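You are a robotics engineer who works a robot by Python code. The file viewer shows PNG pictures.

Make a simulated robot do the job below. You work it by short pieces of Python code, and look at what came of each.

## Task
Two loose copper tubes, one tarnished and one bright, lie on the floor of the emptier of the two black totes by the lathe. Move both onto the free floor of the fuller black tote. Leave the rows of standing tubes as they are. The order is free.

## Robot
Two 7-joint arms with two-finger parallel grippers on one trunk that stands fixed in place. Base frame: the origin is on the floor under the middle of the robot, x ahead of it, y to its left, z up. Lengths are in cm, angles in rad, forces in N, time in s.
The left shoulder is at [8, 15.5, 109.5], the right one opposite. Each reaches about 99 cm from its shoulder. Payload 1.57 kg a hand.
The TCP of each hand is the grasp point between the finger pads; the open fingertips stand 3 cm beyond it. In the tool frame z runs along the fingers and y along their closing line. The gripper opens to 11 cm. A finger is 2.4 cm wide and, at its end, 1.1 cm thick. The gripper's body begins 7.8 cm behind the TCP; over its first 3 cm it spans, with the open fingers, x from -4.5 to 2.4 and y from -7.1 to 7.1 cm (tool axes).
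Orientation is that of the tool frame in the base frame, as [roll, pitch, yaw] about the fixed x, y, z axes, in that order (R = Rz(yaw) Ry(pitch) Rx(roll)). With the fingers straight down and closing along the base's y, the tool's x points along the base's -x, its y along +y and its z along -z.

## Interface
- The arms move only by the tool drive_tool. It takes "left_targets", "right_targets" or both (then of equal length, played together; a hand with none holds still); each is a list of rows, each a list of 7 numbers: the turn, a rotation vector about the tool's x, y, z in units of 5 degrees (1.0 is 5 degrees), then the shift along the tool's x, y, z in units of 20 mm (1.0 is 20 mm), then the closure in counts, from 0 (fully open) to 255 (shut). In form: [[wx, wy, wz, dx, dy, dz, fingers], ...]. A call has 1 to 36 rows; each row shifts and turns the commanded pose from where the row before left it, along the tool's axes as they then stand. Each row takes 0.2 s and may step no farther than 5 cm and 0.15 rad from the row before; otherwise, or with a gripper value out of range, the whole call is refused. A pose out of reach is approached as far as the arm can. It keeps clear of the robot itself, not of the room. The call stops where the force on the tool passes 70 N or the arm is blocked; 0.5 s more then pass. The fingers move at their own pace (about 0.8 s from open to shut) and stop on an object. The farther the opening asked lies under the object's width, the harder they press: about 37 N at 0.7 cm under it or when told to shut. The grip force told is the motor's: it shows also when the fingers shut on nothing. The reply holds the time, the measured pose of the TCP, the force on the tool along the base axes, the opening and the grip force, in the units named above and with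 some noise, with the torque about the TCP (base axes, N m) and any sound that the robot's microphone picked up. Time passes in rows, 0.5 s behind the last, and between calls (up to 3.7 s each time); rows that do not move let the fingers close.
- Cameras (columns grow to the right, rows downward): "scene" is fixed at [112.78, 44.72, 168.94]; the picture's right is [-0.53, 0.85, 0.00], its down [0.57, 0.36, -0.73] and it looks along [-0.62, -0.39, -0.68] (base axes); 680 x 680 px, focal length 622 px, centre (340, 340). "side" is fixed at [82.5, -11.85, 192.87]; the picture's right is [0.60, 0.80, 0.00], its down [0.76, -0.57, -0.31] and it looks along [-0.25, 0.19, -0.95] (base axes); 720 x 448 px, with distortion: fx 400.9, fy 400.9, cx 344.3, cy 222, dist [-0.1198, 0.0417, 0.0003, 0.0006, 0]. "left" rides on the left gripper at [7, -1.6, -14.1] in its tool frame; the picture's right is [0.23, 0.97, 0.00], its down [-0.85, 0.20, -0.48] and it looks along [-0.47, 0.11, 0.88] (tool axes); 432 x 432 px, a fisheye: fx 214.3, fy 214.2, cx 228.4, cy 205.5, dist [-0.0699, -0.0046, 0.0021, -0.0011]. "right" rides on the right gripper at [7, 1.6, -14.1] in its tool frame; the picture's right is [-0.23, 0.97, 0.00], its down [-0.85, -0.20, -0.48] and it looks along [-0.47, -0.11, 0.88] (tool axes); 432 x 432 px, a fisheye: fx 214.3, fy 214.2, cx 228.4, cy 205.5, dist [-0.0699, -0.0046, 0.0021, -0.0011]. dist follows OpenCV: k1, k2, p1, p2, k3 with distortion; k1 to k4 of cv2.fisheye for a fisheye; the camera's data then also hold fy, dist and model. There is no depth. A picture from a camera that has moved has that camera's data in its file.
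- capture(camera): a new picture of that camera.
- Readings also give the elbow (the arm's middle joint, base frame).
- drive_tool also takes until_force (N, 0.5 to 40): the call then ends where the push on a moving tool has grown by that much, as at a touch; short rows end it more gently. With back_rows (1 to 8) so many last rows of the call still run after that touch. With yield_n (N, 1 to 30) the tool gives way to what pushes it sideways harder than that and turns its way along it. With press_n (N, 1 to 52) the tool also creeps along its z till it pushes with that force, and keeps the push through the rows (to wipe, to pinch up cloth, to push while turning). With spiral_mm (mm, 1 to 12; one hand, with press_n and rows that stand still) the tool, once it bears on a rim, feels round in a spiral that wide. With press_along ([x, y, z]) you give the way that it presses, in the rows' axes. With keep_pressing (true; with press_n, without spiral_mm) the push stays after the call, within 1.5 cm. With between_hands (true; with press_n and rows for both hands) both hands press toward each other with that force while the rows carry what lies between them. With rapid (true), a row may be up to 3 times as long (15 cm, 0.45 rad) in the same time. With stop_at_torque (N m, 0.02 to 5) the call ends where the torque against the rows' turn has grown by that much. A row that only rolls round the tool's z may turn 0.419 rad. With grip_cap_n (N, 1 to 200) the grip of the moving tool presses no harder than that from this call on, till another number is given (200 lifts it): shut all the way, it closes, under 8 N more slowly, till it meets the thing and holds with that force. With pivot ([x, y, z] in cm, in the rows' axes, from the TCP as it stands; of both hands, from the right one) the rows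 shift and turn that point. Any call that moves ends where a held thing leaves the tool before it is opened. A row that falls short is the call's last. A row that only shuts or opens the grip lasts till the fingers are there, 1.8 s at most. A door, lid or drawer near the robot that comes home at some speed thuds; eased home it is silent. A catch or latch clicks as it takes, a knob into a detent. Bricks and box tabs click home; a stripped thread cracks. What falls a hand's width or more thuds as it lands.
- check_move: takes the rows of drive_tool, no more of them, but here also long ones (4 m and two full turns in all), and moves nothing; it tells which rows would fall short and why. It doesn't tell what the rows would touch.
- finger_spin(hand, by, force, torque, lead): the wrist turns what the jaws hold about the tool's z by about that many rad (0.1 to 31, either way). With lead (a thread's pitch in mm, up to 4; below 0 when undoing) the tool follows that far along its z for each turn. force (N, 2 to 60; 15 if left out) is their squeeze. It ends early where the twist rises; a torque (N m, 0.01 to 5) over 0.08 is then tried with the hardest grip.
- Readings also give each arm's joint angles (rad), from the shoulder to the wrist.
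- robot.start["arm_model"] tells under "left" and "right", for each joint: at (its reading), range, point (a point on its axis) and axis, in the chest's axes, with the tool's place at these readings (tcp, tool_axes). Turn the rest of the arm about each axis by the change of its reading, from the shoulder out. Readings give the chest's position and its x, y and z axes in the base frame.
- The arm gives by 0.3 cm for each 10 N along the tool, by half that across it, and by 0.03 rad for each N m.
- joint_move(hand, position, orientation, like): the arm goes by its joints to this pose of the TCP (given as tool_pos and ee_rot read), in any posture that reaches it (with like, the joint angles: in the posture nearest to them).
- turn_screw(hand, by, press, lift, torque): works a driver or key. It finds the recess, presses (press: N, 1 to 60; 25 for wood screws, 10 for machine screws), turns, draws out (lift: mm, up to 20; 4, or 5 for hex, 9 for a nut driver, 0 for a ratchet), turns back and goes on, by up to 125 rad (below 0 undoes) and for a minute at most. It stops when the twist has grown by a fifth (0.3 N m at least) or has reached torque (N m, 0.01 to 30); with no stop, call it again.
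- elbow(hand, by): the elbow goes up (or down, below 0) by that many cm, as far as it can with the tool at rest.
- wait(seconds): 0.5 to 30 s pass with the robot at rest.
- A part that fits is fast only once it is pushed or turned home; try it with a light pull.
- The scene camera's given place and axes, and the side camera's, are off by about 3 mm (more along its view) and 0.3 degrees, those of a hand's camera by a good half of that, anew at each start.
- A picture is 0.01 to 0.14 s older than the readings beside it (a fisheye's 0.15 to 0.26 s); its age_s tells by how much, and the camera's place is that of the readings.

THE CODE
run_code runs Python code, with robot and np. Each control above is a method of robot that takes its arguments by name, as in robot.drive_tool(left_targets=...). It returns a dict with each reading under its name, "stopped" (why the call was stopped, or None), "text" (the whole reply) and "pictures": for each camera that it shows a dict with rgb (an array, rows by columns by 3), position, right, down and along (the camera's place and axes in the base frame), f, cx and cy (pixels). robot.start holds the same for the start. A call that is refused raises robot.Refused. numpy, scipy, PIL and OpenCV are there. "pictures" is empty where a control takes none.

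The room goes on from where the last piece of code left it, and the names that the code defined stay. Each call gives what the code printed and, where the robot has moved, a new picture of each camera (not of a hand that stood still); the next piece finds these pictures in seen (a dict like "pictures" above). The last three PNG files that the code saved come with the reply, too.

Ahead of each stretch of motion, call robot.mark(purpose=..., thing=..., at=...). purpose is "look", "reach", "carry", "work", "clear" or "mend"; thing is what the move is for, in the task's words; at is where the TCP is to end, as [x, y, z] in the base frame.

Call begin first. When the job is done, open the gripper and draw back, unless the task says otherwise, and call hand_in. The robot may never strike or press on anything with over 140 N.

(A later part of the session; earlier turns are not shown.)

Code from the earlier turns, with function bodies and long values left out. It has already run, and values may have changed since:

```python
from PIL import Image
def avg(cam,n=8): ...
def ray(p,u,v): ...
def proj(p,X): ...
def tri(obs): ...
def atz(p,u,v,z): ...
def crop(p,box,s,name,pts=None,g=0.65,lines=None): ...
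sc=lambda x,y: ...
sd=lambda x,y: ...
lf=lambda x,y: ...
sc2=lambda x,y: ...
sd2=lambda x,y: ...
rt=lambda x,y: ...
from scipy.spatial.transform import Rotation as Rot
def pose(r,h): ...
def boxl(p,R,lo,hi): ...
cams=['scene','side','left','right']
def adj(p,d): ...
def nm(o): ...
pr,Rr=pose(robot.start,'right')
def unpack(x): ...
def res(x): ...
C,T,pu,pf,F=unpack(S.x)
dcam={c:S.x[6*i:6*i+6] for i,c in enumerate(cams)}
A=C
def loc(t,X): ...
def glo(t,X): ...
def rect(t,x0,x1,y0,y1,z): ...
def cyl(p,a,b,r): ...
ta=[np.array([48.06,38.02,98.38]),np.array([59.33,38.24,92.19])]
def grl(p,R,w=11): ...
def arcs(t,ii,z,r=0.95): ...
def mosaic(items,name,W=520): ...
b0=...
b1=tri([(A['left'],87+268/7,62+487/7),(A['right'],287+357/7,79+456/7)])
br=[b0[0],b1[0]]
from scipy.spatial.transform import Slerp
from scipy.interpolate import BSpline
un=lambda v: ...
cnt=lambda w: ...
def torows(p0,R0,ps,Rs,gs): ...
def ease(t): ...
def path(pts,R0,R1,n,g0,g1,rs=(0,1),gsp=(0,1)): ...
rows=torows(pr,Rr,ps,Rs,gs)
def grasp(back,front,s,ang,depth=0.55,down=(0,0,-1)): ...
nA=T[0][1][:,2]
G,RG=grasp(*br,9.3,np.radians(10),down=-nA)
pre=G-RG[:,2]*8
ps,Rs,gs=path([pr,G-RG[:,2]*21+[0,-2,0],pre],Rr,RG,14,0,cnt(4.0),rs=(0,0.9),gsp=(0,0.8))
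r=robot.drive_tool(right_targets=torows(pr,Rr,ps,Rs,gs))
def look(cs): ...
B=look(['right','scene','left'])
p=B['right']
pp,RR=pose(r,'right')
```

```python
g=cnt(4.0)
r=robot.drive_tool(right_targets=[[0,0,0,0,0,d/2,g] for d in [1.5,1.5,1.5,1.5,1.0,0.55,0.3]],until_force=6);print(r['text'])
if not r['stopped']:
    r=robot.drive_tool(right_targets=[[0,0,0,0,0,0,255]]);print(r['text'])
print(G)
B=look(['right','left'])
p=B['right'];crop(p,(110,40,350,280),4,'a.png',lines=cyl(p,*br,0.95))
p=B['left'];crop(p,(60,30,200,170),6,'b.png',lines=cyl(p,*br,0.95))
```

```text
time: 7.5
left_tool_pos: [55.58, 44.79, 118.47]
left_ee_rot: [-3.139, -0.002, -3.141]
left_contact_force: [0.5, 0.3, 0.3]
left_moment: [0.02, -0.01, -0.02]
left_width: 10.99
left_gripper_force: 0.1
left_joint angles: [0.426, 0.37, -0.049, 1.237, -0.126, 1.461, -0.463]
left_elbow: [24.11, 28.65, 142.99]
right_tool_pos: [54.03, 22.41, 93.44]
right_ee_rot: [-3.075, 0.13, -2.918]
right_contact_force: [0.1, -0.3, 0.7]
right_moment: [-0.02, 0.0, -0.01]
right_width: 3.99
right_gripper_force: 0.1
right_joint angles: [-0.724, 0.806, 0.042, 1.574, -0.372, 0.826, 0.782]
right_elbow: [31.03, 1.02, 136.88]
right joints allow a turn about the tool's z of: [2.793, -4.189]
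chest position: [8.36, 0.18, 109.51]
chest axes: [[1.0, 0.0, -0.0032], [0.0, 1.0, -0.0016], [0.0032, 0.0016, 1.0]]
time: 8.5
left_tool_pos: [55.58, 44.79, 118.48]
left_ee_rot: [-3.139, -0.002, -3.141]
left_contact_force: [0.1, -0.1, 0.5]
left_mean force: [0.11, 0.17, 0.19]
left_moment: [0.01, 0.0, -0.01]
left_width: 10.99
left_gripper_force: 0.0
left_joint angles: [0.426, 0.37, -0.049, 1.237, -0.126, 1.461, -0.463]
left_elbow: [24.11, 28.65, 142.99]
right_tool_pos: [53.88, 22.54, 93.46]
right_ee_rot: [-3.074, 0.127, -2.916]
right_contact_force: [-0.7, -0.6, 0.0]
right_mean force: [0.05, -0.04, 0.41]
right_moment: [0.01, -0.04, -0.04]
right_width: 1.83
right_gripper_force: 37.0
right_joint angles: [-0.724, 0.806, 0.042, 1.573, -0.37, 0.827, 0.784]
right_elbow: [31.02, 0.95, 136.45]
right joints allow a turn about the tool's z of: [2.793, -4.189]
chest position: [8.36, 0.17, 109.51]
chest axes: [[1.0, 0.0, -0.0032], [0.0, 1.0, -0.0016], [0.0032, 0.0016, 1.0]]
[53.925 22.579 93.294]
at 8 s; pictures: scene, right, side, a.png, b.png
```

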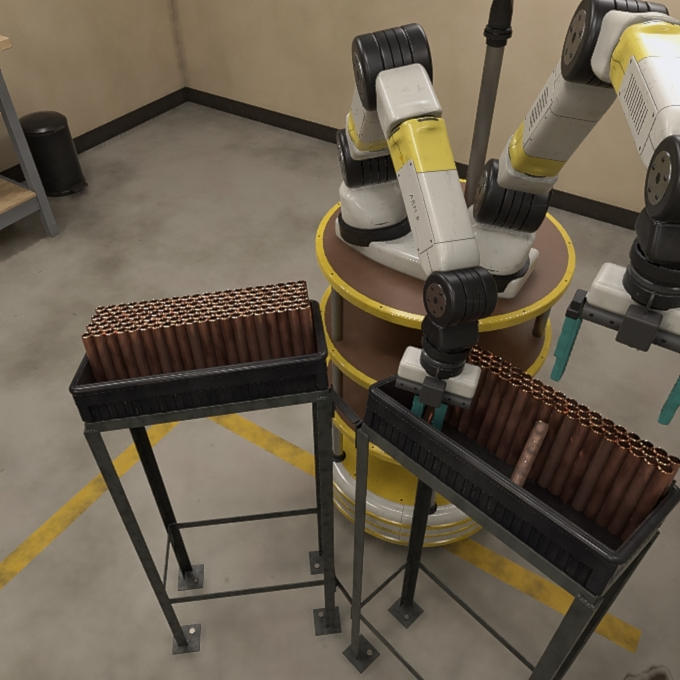

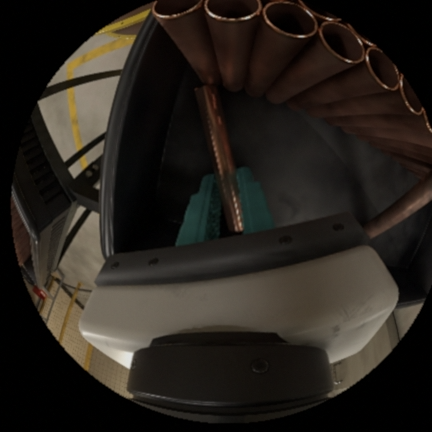

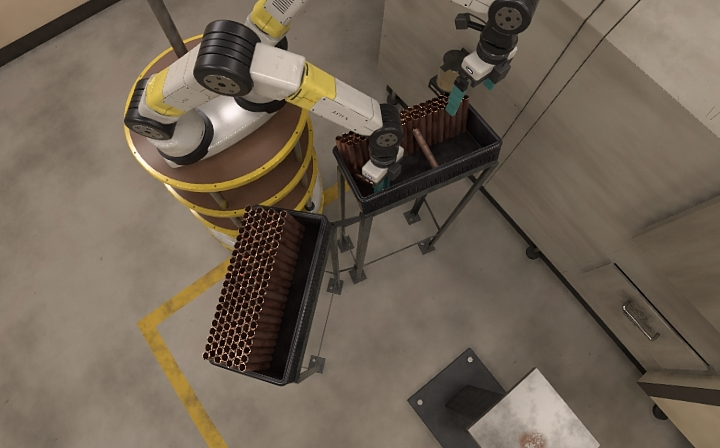

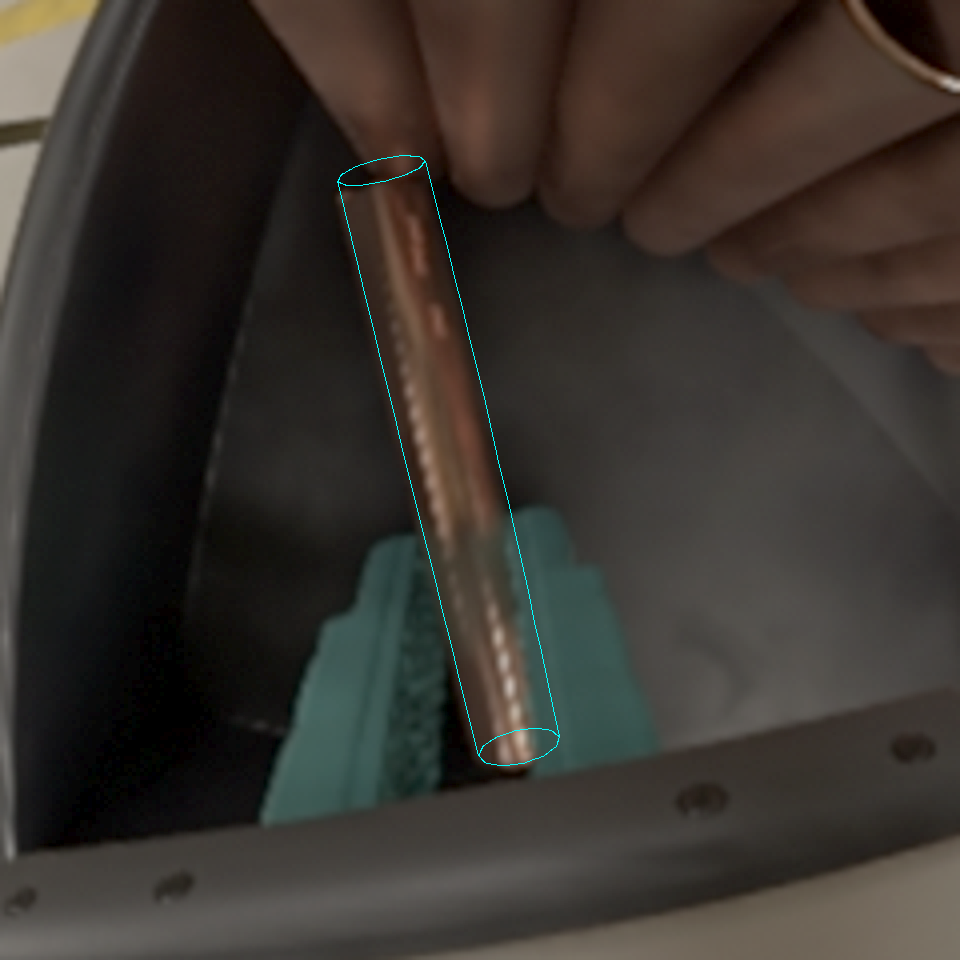

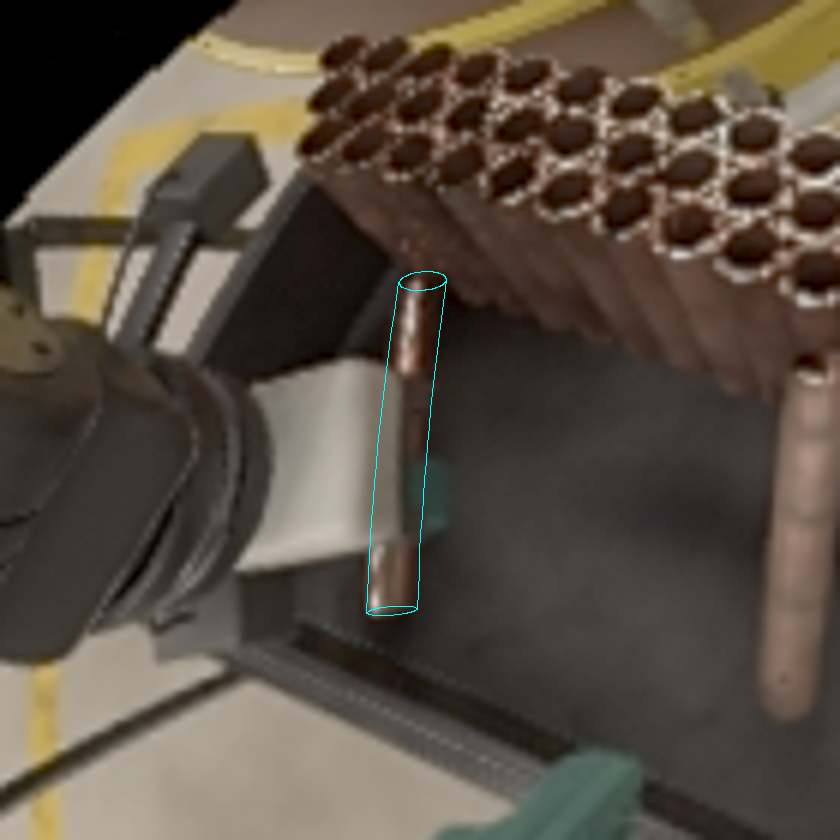

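```python
p0,R0=pose(r,'right')
tb=[(b-p0)@R0 for b in br];print(tb)
def placeR(th):
    return T[1][1]@np.stack([[0,1,0],[np.cos(th),0,-np.sin(th)],[-np.sin(th),0,-np.cos(th)]],1)
RP=placeR(np.radians(8));PP=glo(1,[3.5,-27,-10.9])-3*RP[:,2]
preP=PP-RP[:,2]*10
up=T[0][1]@un([0.045,0.0,1])
ps,Rs,gs=path([p0,p0+up*5,p0+up*19,preP-RP[:,2]*9,preP],R0,RP,26,255,255,rs=(0.2,0.9))
for q,Q in zip(ps,Rs): print(q.round(1),[loc(0,q+Q@t).round(1) for t in tb],[loc(1,q+Q@t).round(1) for t in tb])
rows=torows(p0,R0,ps,Rs,gs);print(np.abs(np.linalg.norm(np.array(rows)[:,3:6],axis=1)).max()*2,np.linalg.norm(np.array(rows)[:,:3],axis=1).max()*np.radians(5))
print(robot.check_move(right_targets=rows+[[0,0,0,0,0,5,255]])['text'])
```

```text
[array([9.132, 0.026, 4.225]), array([-3.966,  0.054,  1.929])]
[53.8 22.5 93.7] [array([  1.3,  -0.2, -11.6]), array([ 13.1,   6. , -11.2])] [array([ 10.3,  19.3, -17.3]), array([ 22.4,  13.9, -15.8])]
[53.7 22.5 94.4] [array([  1.3,  -0.2, -10.9]), array([ 13.1,   6. , -10.5])] [array([ 10.3,  19.5, -16.6]), array([ 22.4,  14.1, -15.1])]
[53.4 22.5 95.6] [array([ 1.4, -0.2, -9.7]), array([13.1,  6. , -9.3])] [array([ 10.4,  19.7, -15.4]), array([ 22.4,  14.4, -13.9])]
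[53.  22.5 97.2] [array([ 1.4, -0.2, -8. ]), array([13.2,  6. , -7.6])] [array([ 10.4,  20.1, -13.8]), array([ 22.5,  14.7, -12.3])]
[52.5 22.5 99.2] [array([ 1.5, -0.2, -6. ]), array([13.3,  6. , -5.6])] [array([ 10.6,  20.5, -11.8]), array([ 22.6,  15.1, -10.3])]
[ 51.9  22.5 101.6] [array([ 1.6, -0.2, -3.5]), array([13.4,  6. , -3.1])] [array([10.7, 21. , -9.3]), array([22.8, 15.7, -7.8])]
[ 51.3  22.4 104.4] [array([ 1.8, -0.2, -0.6]), array([13.6,  6. , -0.2])] [array([10.8, 21.6, -6.6]), array([22.9, 16.3, -5.1])]
[ 50.9  21.7 107.4] [array([ 2.3, -0.6,  2.4]), array([14.2,  5.2,  2.7])] [array([10.8, 21.7, -3.5]), array([22.8, 16. , -2. ])]
[ 51.5  19.  109.4] [array([ 3.8, -2.2,  4.2]), array([16.1,  2.6,  4.4])] [array([10.5, 20.1, -1.2]), array([21.9, 13.5,  0.4])]
[ 52.6  15.7 110.5] [array([ 5.6, -4.3,  5.1]), array([18.4, -0.5,  5.1])] [array([10. , 17.6,  0.4]), array([20.8, 10. ,  2.1])]
[ 54.   12.1 111.1] [array([ 7.7, -6.6,  5.4]), array([20.7, -3.9,  5.3])] [array([ 9.5, 14.8,  1.4]), array([19.5,  6.3,  3.3])]
[ 55.4   8.5 111.5] [array([ 9.9, -8.8,  5.5]), array([23.1, -7.5,  5.2])] [array([ 9. , 11.8,  2.3]), array([18.2,  2.3,  4.2])]
[ 57.    4.7 111.7] [array([ 12.2, -11.2,   5.4]), array([ 25.5, -11. ,   5. ])] [array([8.6, 8.6, 3. ]), array([16.8, -1.7,  5. ])]
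[ 58.5   1.  111.8] [array([ 14.6, -13.4,   5.1]), array([ 27.9, -14.6,   4.6])] [array([8.3, 5.3, 3.5]), array([15.4, -5.7,  5.6])]
[ 60.1  -2.6 111.7] [array([ 17.1, -15.7,   4.7]), array([ 30.2, -18.1,   4. ])] [array([8., 2., 4.]), array([14. , -9.6,  6.1])]
[ 61.6  -6.2 111.6] [array([ 19.5, -17.9,   4.2]), array([ 32.3, -21.5,   3.4])] [array([ 7.7, -1.3,  4.3]), array([ 12.6, -13.4,   6.5])]
[ 63.   -9.5 111.2] [array([ 21.8, -20.1,   3.5]), array([ 34.3, -24.8,   2.7])] [array([ 7.4, -4.5,  4.4]), array([ 11.2, -17. ,   6.6])]
[ 64.4 -12.7 110.7] [array([ 24. , -22.1,   2.7]), array([ 36. , -27.8,   1.8])] [array([ 7.1, -7.6,  4.3]), array([  9.9, -20.4,   6.6])]
[ 65.7 -15.5 110. ] [array([ 26. , -23.9,   1.7]), array([ 37.6, -30.5,   0.7])] [array([  6.9, -10.4,   4. ]), array([  8.7, -23.4,   6.3])]
[ 66.8 -17.9 109. ] [array([ 27.8, -25.5,   0.5]), array([ 38.8, -32.8,  -0.5])] [array([  6.6, -13. ,   3.4]), array([  7.5, -26.1,   5.7])]
[ 67.7 -19.9 107.8] [array([ 29. , -26.9,  -1. ]), array([ 39.7, -34.7,  -2. ])] [array([  6.2, -15.1,   2.5]), array([  6.6, -28.2,   4.7])]
[ 68.4 -21.2 106.3] [array([ 29.5, -28.1,  -2.6]), array([ 40.3, -35.9,  -3.6])] [array([  5.6, -16.6,   1.2]), array([  6. , -29.8,   3.5])]
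[ 68.8 -21.8 104.8] [array([ 29.7, -28.7,  -4.1]), array([ 40.4, -36.5,  -5.1])] [array([  5.2, -17.5,  -0.1]), array([  5.5, -30.6,   2.1])]
[ 68.9 -22.  103.6] [array([ 29.5, -28.9,  -5.3]), array([ 40.3, -36.7,  -6.3])] [array([  4.9, -17.8,  -1.3]), array([  5.2, -30.9,   1. ])]
[ 69.  -21.9 102.9] [array([ 29.4, -28.9,  -6. ]), array([ 40.1, -36.7,  -7. ])] [array([  4.8, -17.9,  -2. ]), array([  5.1, -31. ,   0.3])]
[ 69.  -21.9 102.7] [array([ 29.3, -28.9,  -6.2]), array([ 40.1, -36.7,  -7.2])] [array([  4.8, -17.9,  -2.2]), array([  5.1, -31. ,   0.1])]
4.025765896364435 0.09621485387412707
every row is in reach
at 8 s; pictures: scene, side
```

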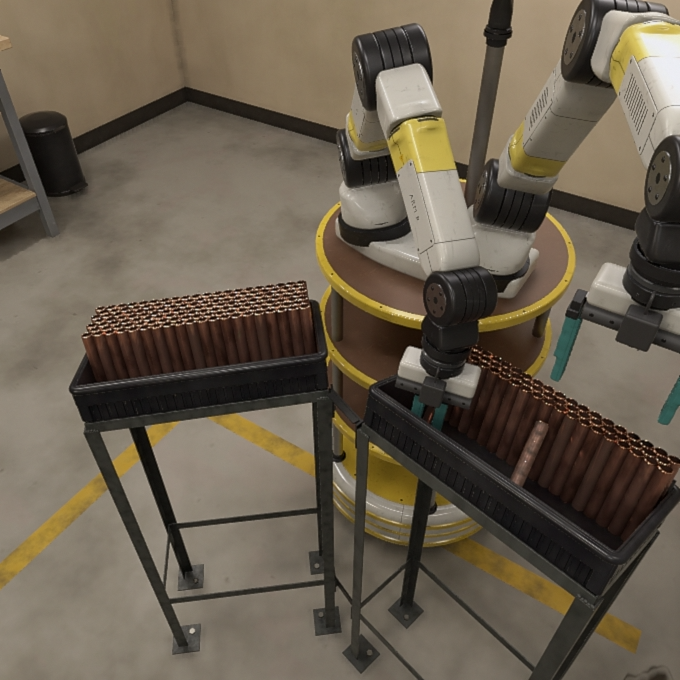

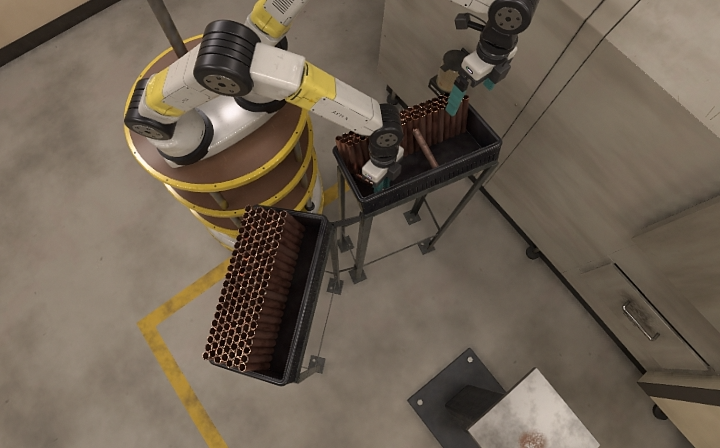

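```python
up=T[0][1]@un([0.055,0.0,1])
ps,Rs,gs=path([p0,p0+up*5,p0+up*19,preP-RP[:,2]*9,preP],R0,RP,26,255,255,rs=(0.2,0.9))
robot.mark(purpose='carry',thing='bright copper tube',at=[float(t) for t in PP])
r=robot.drive_tool(right_targets=torows(p0,R0,ps,Rs,gs));print(r['text']);print(preP,Rot.from_matrix(RP).as_euler('xyz'))
B=look(['right','scene','side'])
pp,RR=pose(r,'right');tw=[pp+RR@t for t in tb]
p=B['right'];crop(p,(110,20,370,280),4,'a.png',lines=cyl(p,*tw,0.95)+arcs(1,range(-19,1),0)+arcs(1,range(-19,1,2),-12.9)+[(glo(1,[7.7,-37,-4.5]),glo(1,[7.7,1,-4.5]))])
crop(B['scene'],(60,220,260,430),5,'b.png',lines=grl(pp,RR,r['right_width'])+cyl(B['scene'],*tw,0.95))
crop(B['side'],(190,260,330,400),7,'c.png',lines=grl(pp,RR,r['right_width'])+cyl(B['side'],*tw,0.95))
```

```text
time: 14.0
left_tool_pos: [55.63, 44.74, 118.52]
left_ee_rot: [-3.139, -0.002, -3.141]
left_contact_force: [0.6, 0.0, -0.1]
left_moment: [0.0, -0.02, 0.02]
left_width: 10.99
left_gripper_force: 0.0
left_joint angles: [0.428, 0.37, -0.049, 1.236, -0.124, 1.463, -0.464]
left_elbow: [24.11, 28.65, 142.99]
right_tool_pos: [69.1, -22.06, 102.64]
right_ee_rot: [3.042, -0.067, 2.272]
right_contact_force: [1.1, -0.5, -0.7]
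right_moment: [-0.01, -0.03, 0.01]
right_width: 1.83
right_gripper_force: 37.0
right_joint angles: [-0.016, 0.653, -0.204, 1.33, 0.094, 1.126, 0.688]
right_elbow: [34.8, -20.29, 137.84]
right joints allow a turn about the tool's z of: [2.793, -4.189]
chest position: [8.32, -0.01, 109.36]
chest axes: [[1.0, 0.0, -0.0036], [0.0, 1.0, -0.0005], [0.0036, 0.0005, 1.0]]
[ 68.976 -21.909 102.682] [ 3.043 -0.069  2.272]
at 14 s; pictures: scene, right, side, a.png, b.png, c.png
```

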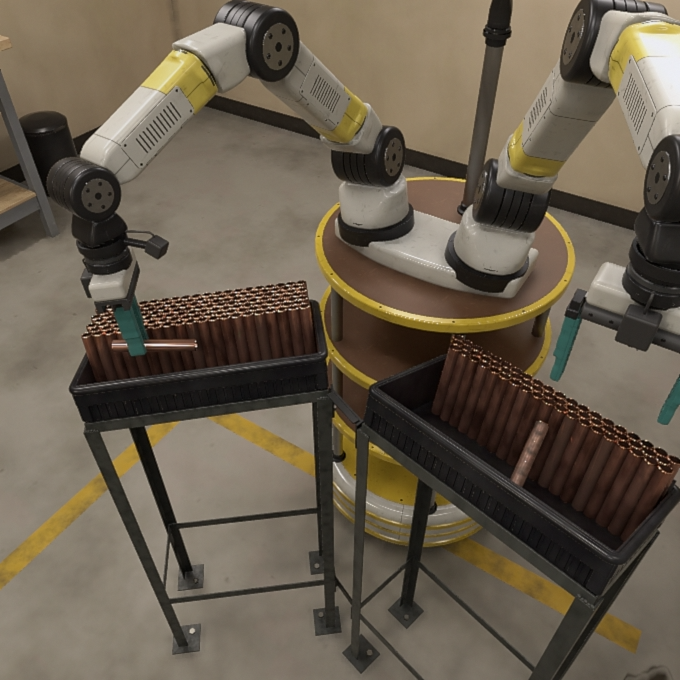

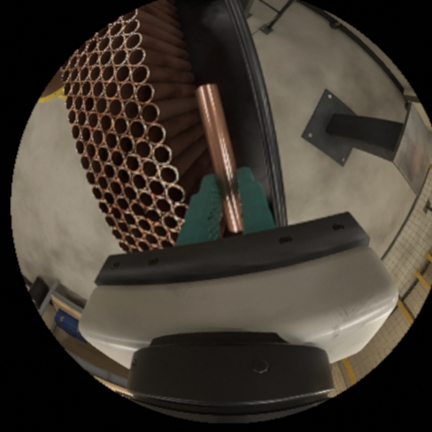

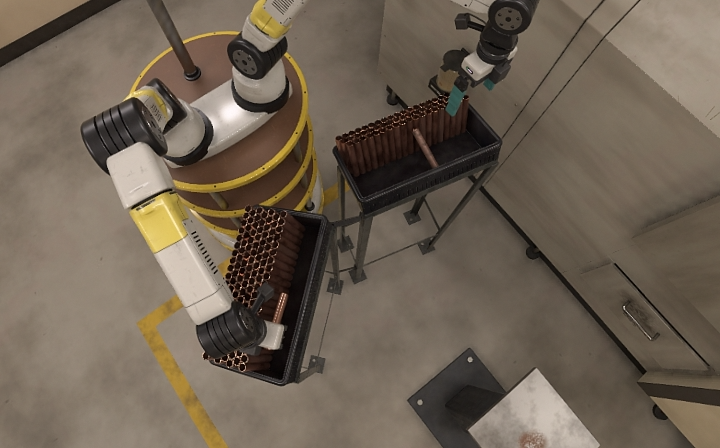

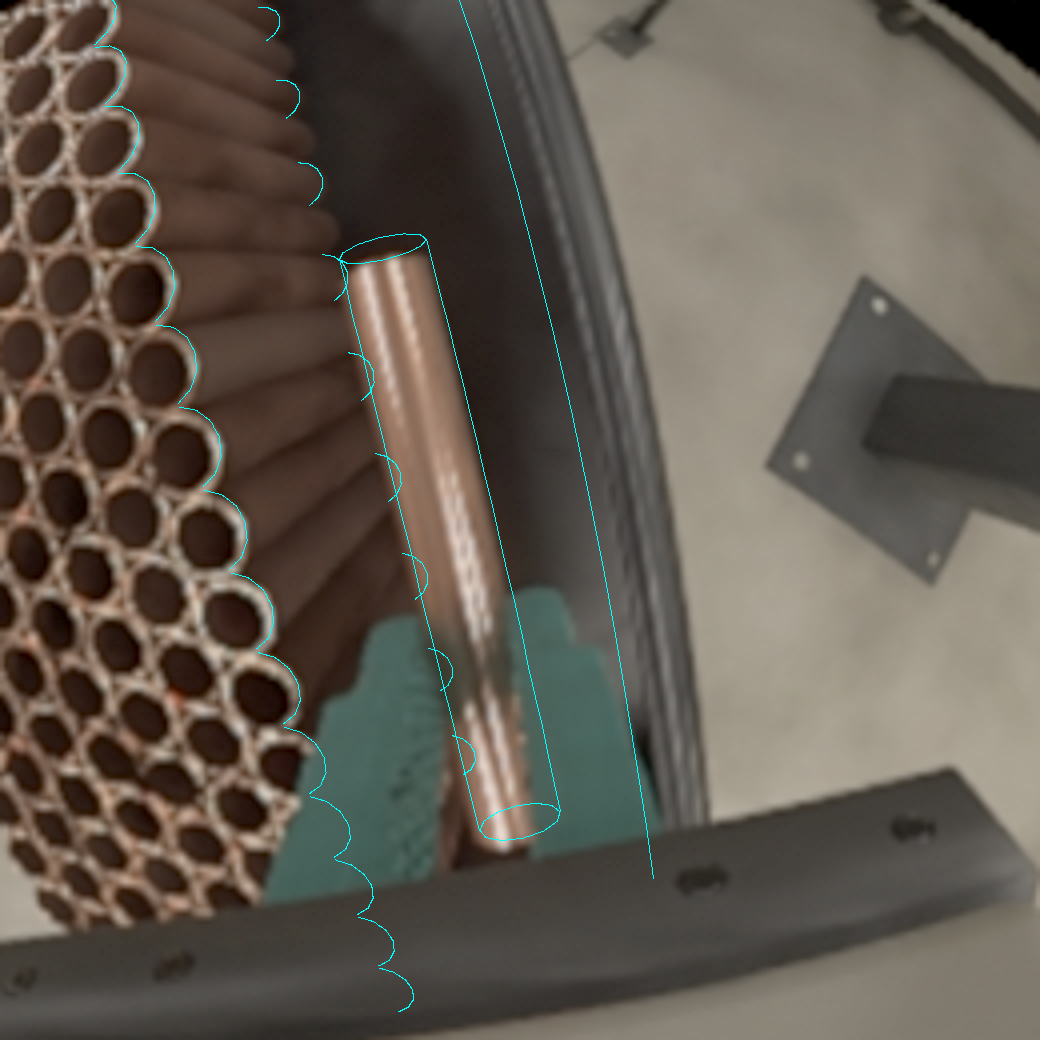

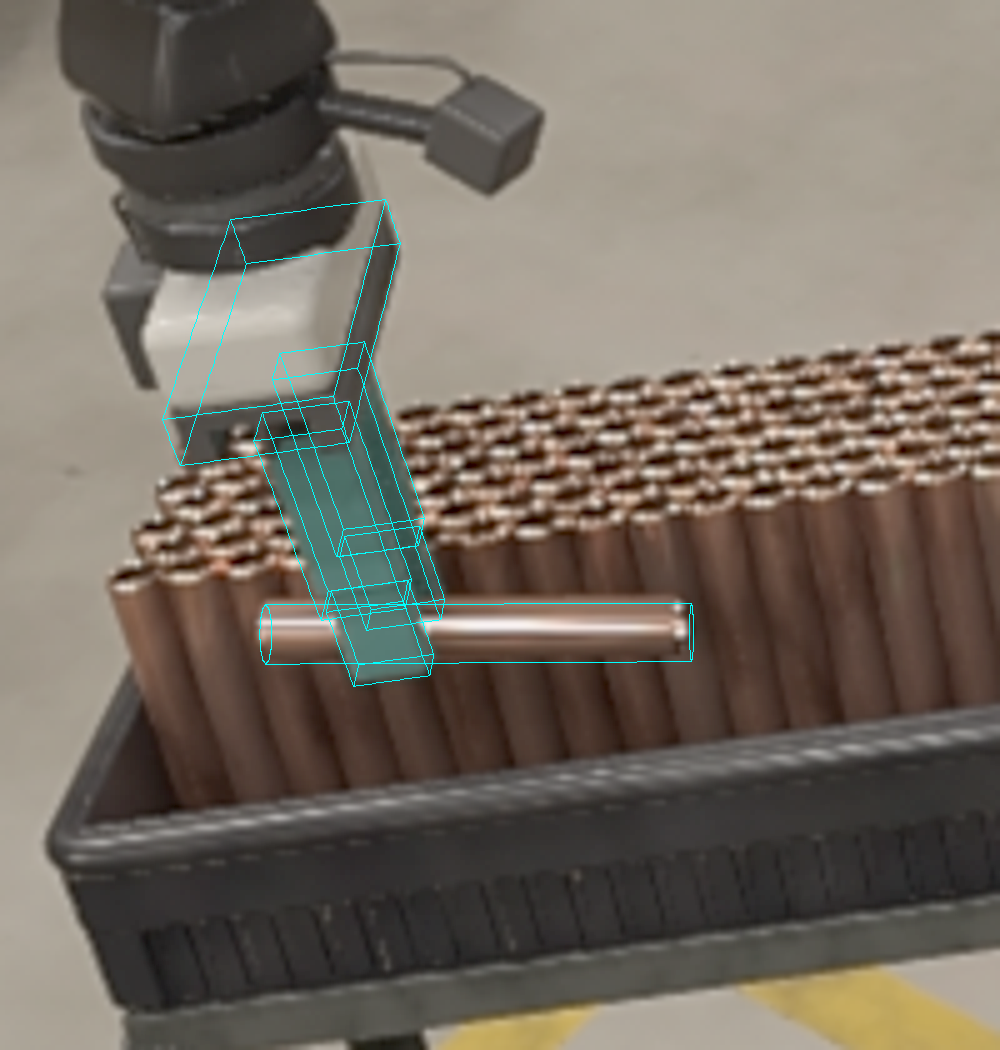

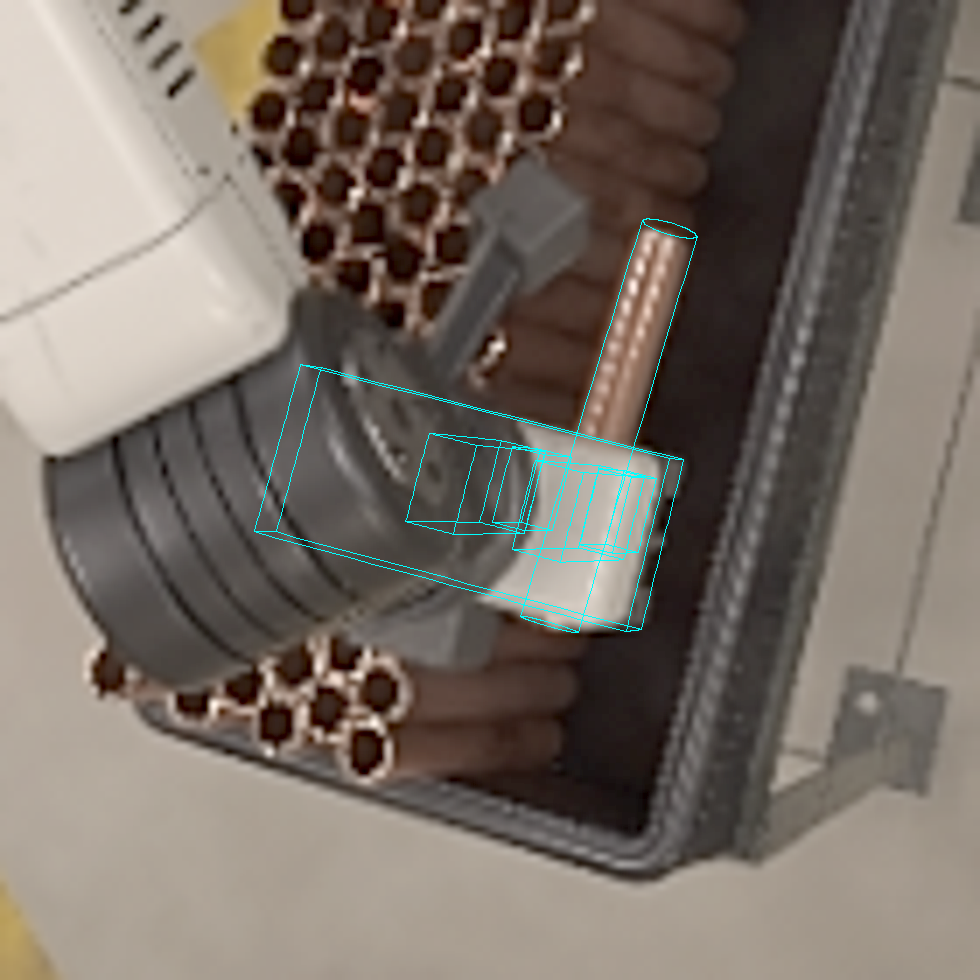

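```python
print(loc(1,pp+RR@[0,0,3]))
PP=glo(1,[3.9,-27.15,-11.2])-3*RP[:,2]
d=RR.T@(PP-pp);print(d)
fr=np.array([0.16,0.16,0.16,0.16,0.16,0.1,0.04,0.025,0.02,0.015])
r=robot.drive_tool(right_targets=[[0,0,0]+[float(t) for t in d*f/2]+[255] for f in fr],until_force=3);print(r['text'])
pp,RR=pose(r,'right');tw=[pp+RR@t for t in tb];print(loc(1,pp+RR@[0,0,3]))
B=look(['right','scene'])
p=B['right'];crop(p,(110,20,370,280),4,'a.png',lines=cyl(p,*tw,0.95)+arcs(1,range(-19,1,2),-12.9))
crop(B['scene'],(60,220,260,430),5,'b.png')
```

```text
[  4.88 -27.2   -1.02]
[ 0.068  0.438 10.213]
time: 19.1
left_tool_pos: [55.64, 44.74, 118.51]
left_ee_rot: [-3.139, -0.002, -3.141]
left_contact_force: [-0.5, 0.3, -0.2]
left_moment: [-0.04, -0.02, 0.01]
left_width: 10.99
left_gripper_force: 0.1
left_joint angles: [0.428, 0.37, -0.049, 1.236, -0.124, 1.463, -0.464]
left_elbow: [24.47, 28.73, 143.37]
right_tool_pos: [69.63, -20.58, 92.92]
right_ee_rot: [3.042, -0.067, 2.272]
right_contact_force: [-0.7, -0.3, -0.7]
right_moment: [0.0, 0.04, 0.01]
right_width: 1.83
right_gripper_force: 37.0
right_joint angles: [-0.009, 0.775, -0.188, 1.407, 0.115, 0.929, 0.677]
right_elbow: [38.21, -19.89, 134.56]
right joints allow a turn about the tool's z of: [2.793, -4.363]
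chest position: [8.33, -0.01, 109.36]
chest axes: [[1.0, 0.0, -0.0036], [0.0, 1.0, -0.0005], [0.0036, 0.0005, 1.0]]
stopped in row 10 (right hand): the force on the tool changed by as much as was asked; the commanded pose now lies on the row's line, as far along as the tool got
[  3.9  -27.09 -10.82]
at 19 s; pictures: scene, right, side, a.png, b.png
```

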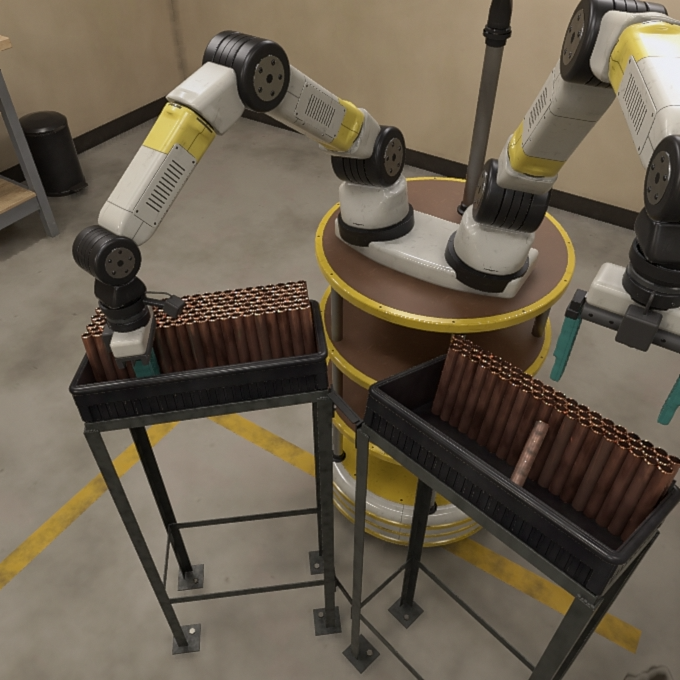

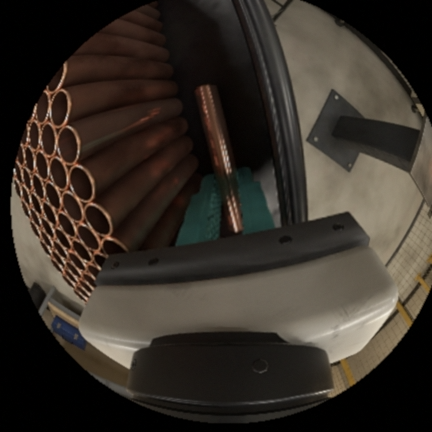

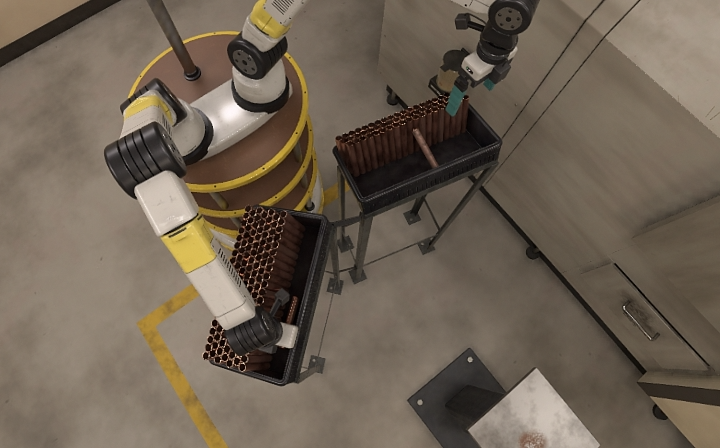

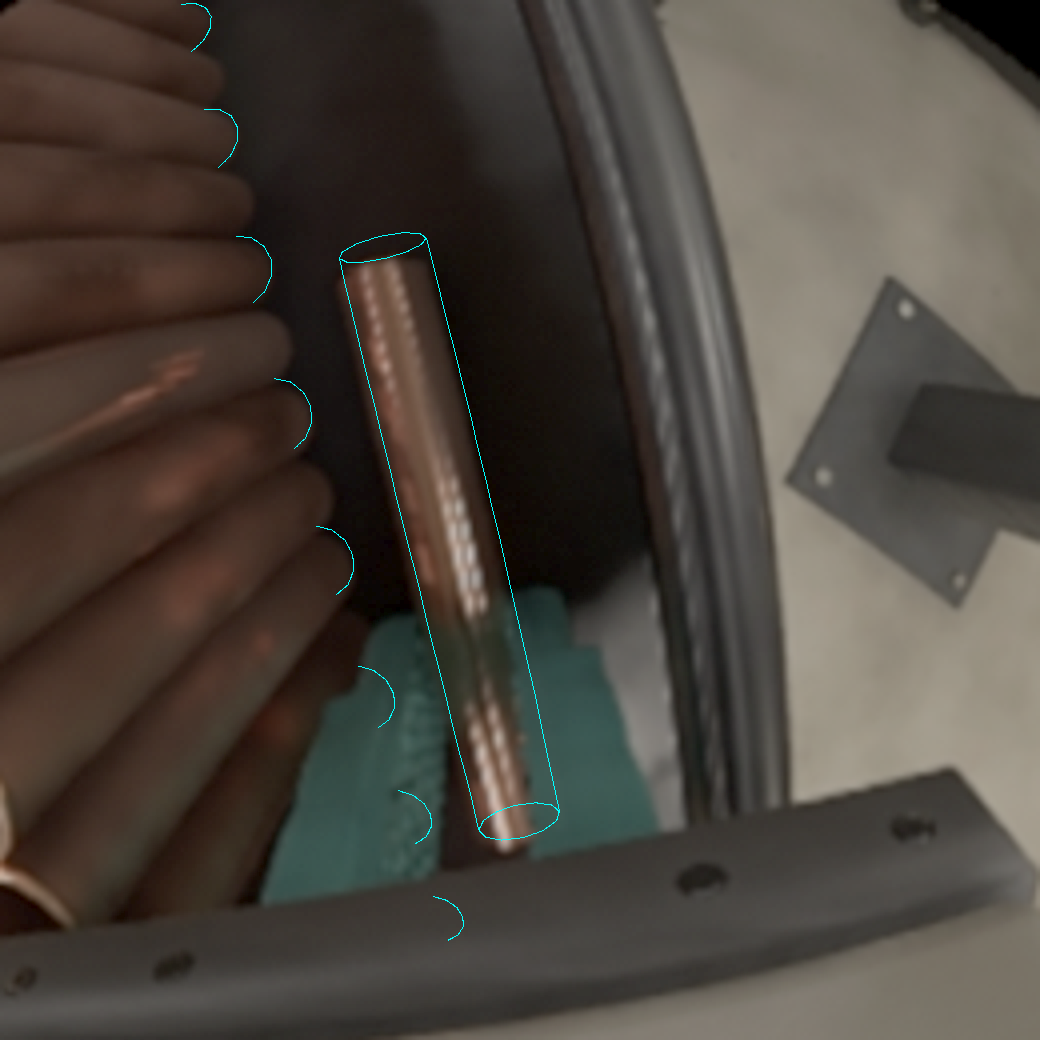

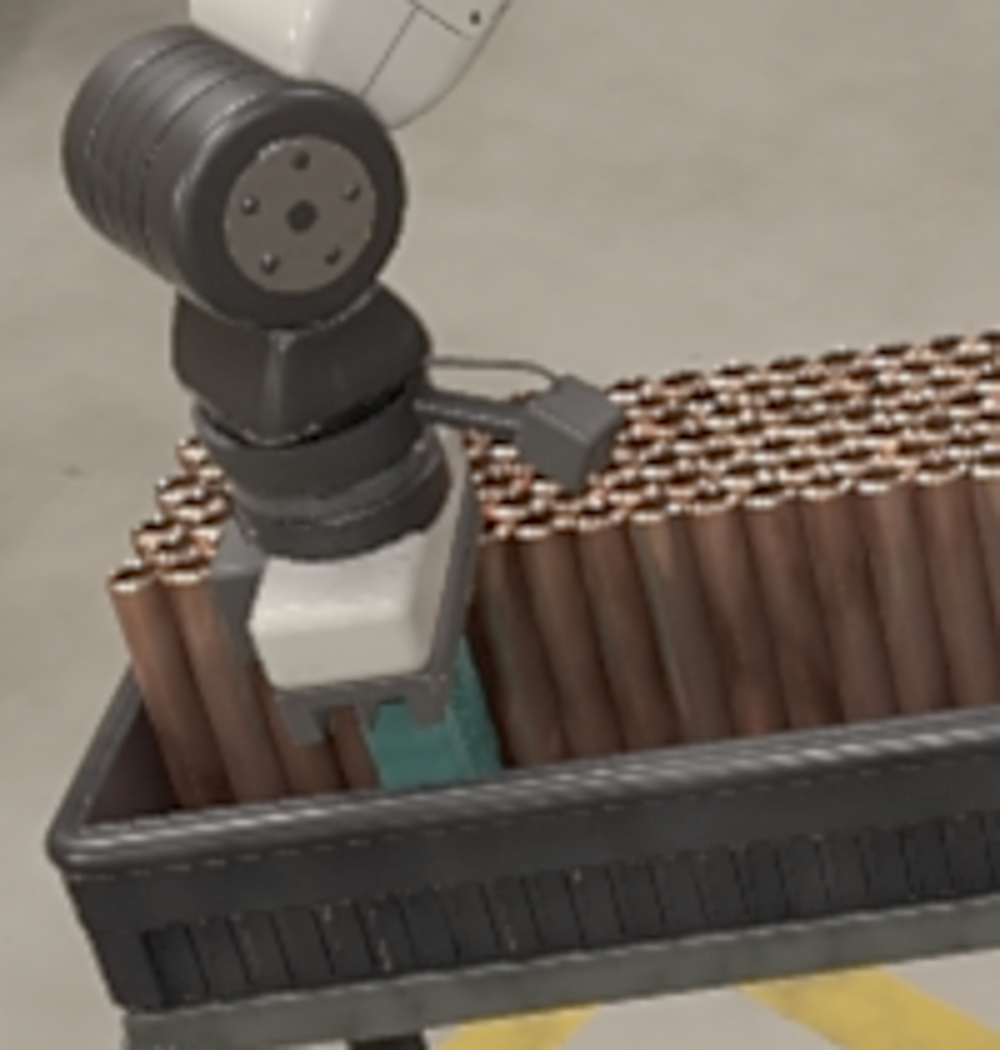

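```python
homeR=np.array([64,-29,114.0])
robot.mark(purpose='clear',thing='bright copper tube',at=[float(t) for t in homeR])
g=cnt(2.6)
r=robot.drive_tool(right_targets=[[0,0,0,0,0,0,g]]);print(r['text'])
B=look(['right'])
p=B['right'];crop(p,(110,20,370,280),4,'a.png')
```

```text
time: 19.9
left_tool_pos: [55.64, 44.73, 118.52]
left_ee_rot: [-3.139, -0.002, -3.141]
left_contact_force: [-0.4, -0.2, 0.6]
left_mean force: [0.03, -0.03, -0.04]
left_moment: [-0.03, 0.02, 0.03]
left_width: 10.99
left_gripper_force: 0.0
left_joint angles: [0.428, 0.37, -0.049, 1.236, -0.124, 1.463, -0.464]
left_elbow: [24.35, 28.35, 142.78]
right_tool_pos: [69.66, -20.6, 92.96]
right_ee_rot: [3.045, -0.067, 2.273]
right_contact_force: [0.2, -0.6, 0.2]
right_mean force: [0.01, -0.32, -0.4]
right_moment: [0.0, -0.05, -0.03]
right_width: 2.63
right_gripper_force: 0.1
right_joint angles: [-0.009, 0.775, -0.188, 1.405, 0.113, 0.932, 0.679]
right_elbow: [37.94, -19.95, 134.64]
right joints allow a turn about the tool's z of: [2.793, -4.363]
chest position: [8.32, -0.01, 109.36]
chest axes: [[1.0, 0.0, -0.0036], [0.0, 1.0, -0.0005], [0.0036, 0.0005, 1.0]]
at 20 s; pictures: scene, right, side, a.png
```

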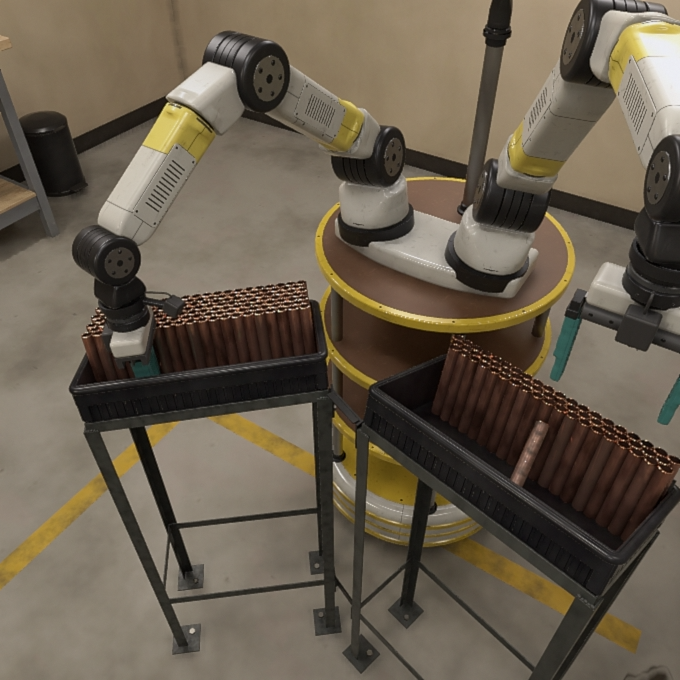

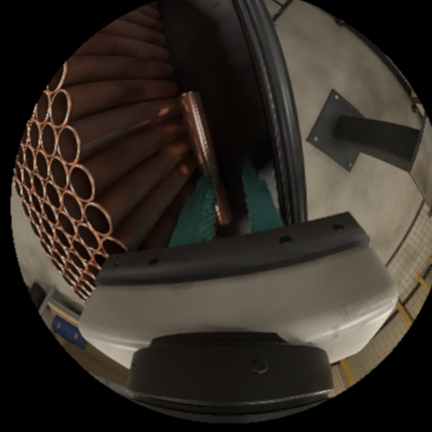

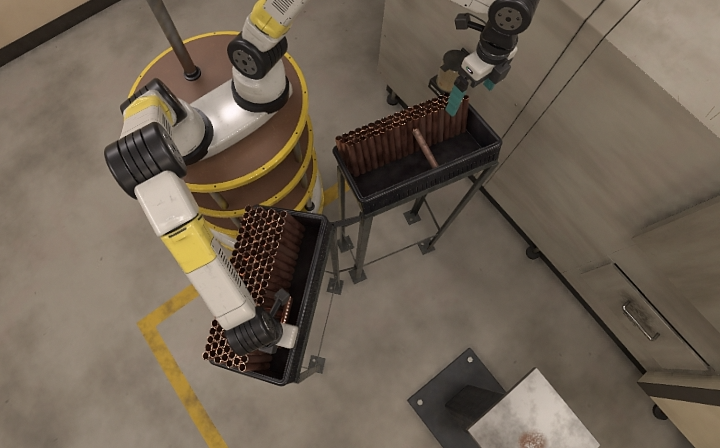

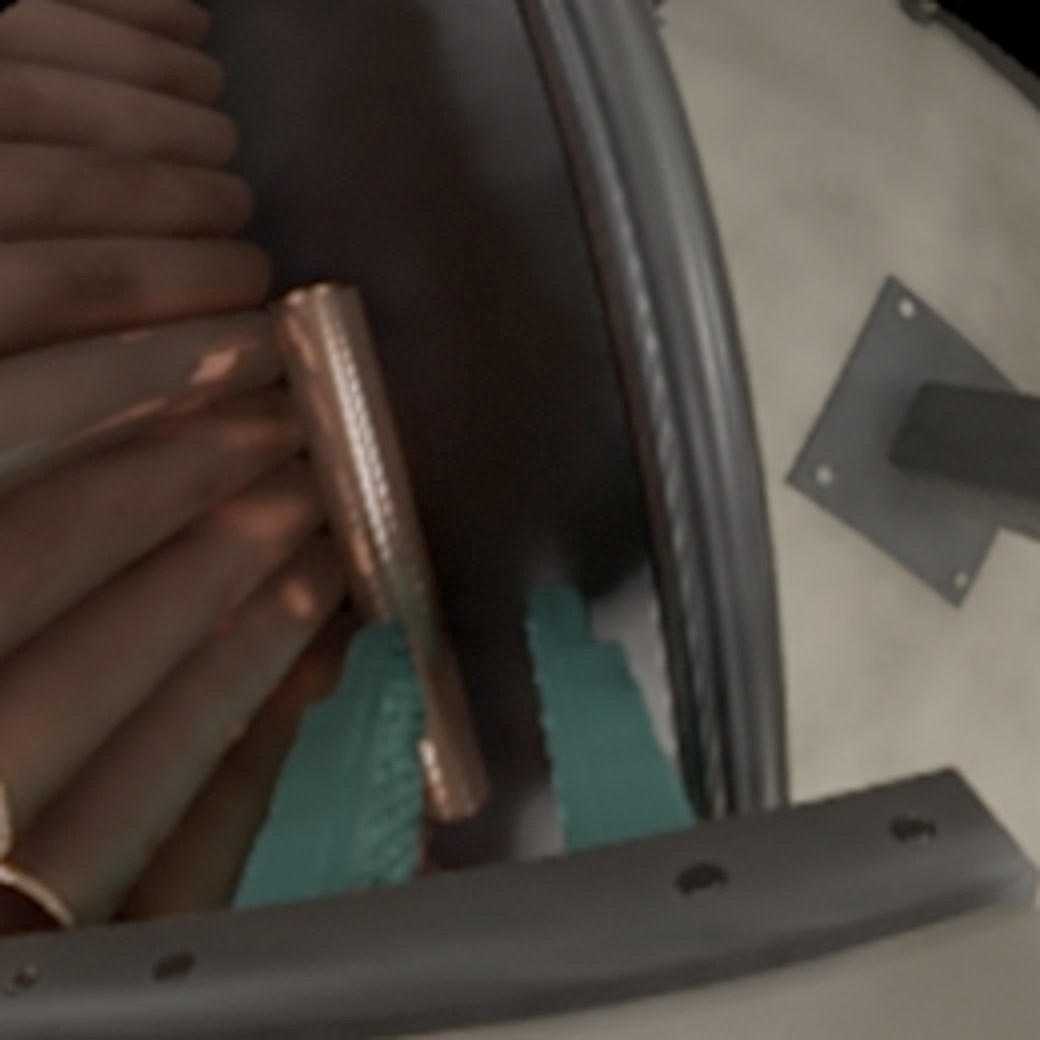

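```python
p0,R0=pose(r,'right')
ps,Rs,gs=path([p0,p0-R0[:,2]*6,p0-R0[:,2]*19,homeR],R0,R0,14,cnt(2.6),0,gsp=(0.55,0.98))
r=robot.drive_tool(right_targets=torows(p0,R0,ps,Rs,gs));print(r['text'])
assert not r['stopped']
G2,RG2=grasp(*ta,3.7,np.radians(-9),depth=0.55);print(G2,RG2,[(t-G2)@RG2 for t in ta])
pre2=G2-RG2[:,2]*6
p0,R0=pose(r,'left')
ps,Rs,gs=path([p0,G2-RG2[:,2]*12,pre2],R0,RG2,9,0,cnt(4.5),rs=(0,0.9),gsp=(0,0.8))
rows=torows(p0,R0,ps,Rs,gs)
c=robot.check_move(left_targets=rows+[[0,0,0,0,0,3,150]])['text'];print(c)
assert 'every row is in reach' in c
robot.mark(purpose='reach',thing='tarnished copper tube',at=[float(t) for t in G2])
r=robot.drive_tool(left_targets=rows);print(r['text']);print(pre2,Rot.from_matrix(RG2).as_euler('xyz'))
B=look(['left','scene','side'])
pp,RR=pose(r,'left')
p=B['left'];crop(p,(110,60,350,300),4,'a.png',lines=cyl(p,*ta,0.95)+arcs(0,range(4,16),0))
crop(B['scene'],(470,300,640,510),5,'b.png',lines=grl(pp,RR,r['left_width'])+cyl(B['scene'],*ta,0.95))
crop(B['side'],(390,80,490,180),9,'c.png',lines=grl(pp,RR,r['left_width'])+cyl(B['side'],*ta,0.95))
```

```text
time: 23.7
left_tool_pos: [55.64, 44.72, 118.52]
left_ee_rot: [-3.139, -0.002, -3.141]
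left_contact_force: [-0.4, -1.3, -0.1]
left_moment: [0.01, -0.03, -0.02]
left_width: 10.99
left_gripper_force: 0.1
left_joint angles: [0.428, 0.372, -0.049, 1.234, -0.124, 1.463, -0.464]
left_elbow: [24.07, 28.49, 143.22]
right_tool_pos: [64.01, -29.04, 113.95]
right_ee_rot: [3.036, -0.065, 2.27]
right_contact_force: [-0.1, 0.0, 0.2]
right_moment: [0.01, -0.01, -0.01]
right_width: 11.0
right_gripper_force: 0.2
right_joint angles: [0.059, 0.471, -0.232, 1.285, 0.077, 1.346, 0.592]
right_elbow: [29.06, -22.98, 141.88]
right joints allow a turn about the tool's z of: [2.618, -3.84]
chest position: [8.3, -0.02, 109.36]
chest axes: [[1.0, 0.0, -0.0034], [0.0, 1.0, -0.0003], [0.0034, 0.0003, 1.0]]
[52.131 38.099 98.905] [[-0.941 -0.02  -0.338]
 [-0.018  1.    -0.007]
 [ 0.338  0.    -0.941]] [array([ 3.654, -0.   ,  1.871]), array([-9.047, -0.   ,  3.883])]
every row is in reach
time: 26.6
left_tool_pos: [54.11, 37.99, 104.49]
left_ee_rot: [-3.137, -0.342, -3.128]
left_contact_force: [-0.3, 0.3, 0.3]
left_moment: [0.0, -0.02, -0.03]
left_width: 4.52
left_gripper_force: 0.1
left_joint angles: [0.302, 0.548, -0.07, 1.424, -0.22, 1.445, -0.267]
left_elbow: [30.34, 27.67, 139.72]
right_tool_pos: [64.01, -29.06, 113.96]
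right_ee_rot: [3.036, -0.065, 2.27]
right_contact_force: [-0.4, -0.2, -0.4]
right_moment: [0.0, 0.01, 0.01]
right_width: 11.0
right_gripper_force: 0.0
right_joint angles: [0.059, 0.471, -0.232, 1.286, 0.077, 1.346, 0.592]
right_elbow: [29.03, -22.59, 142.03]
left joints allow a turn about the tool's z of: [3.316, -4.189]
chest position: [8.31, -0.04, 109.36]
chest axes: [[1.0, 0.0, -0.0035], [0.0, 1.0, -0.0002], [0.0035, 0.0002, 1.0]]
[ 54.161  38.139 104.551] [-3.142 -0.345 -3.122]
at 27 s; pictures: scene, right, left, side, a.png, b.png, c.png
```

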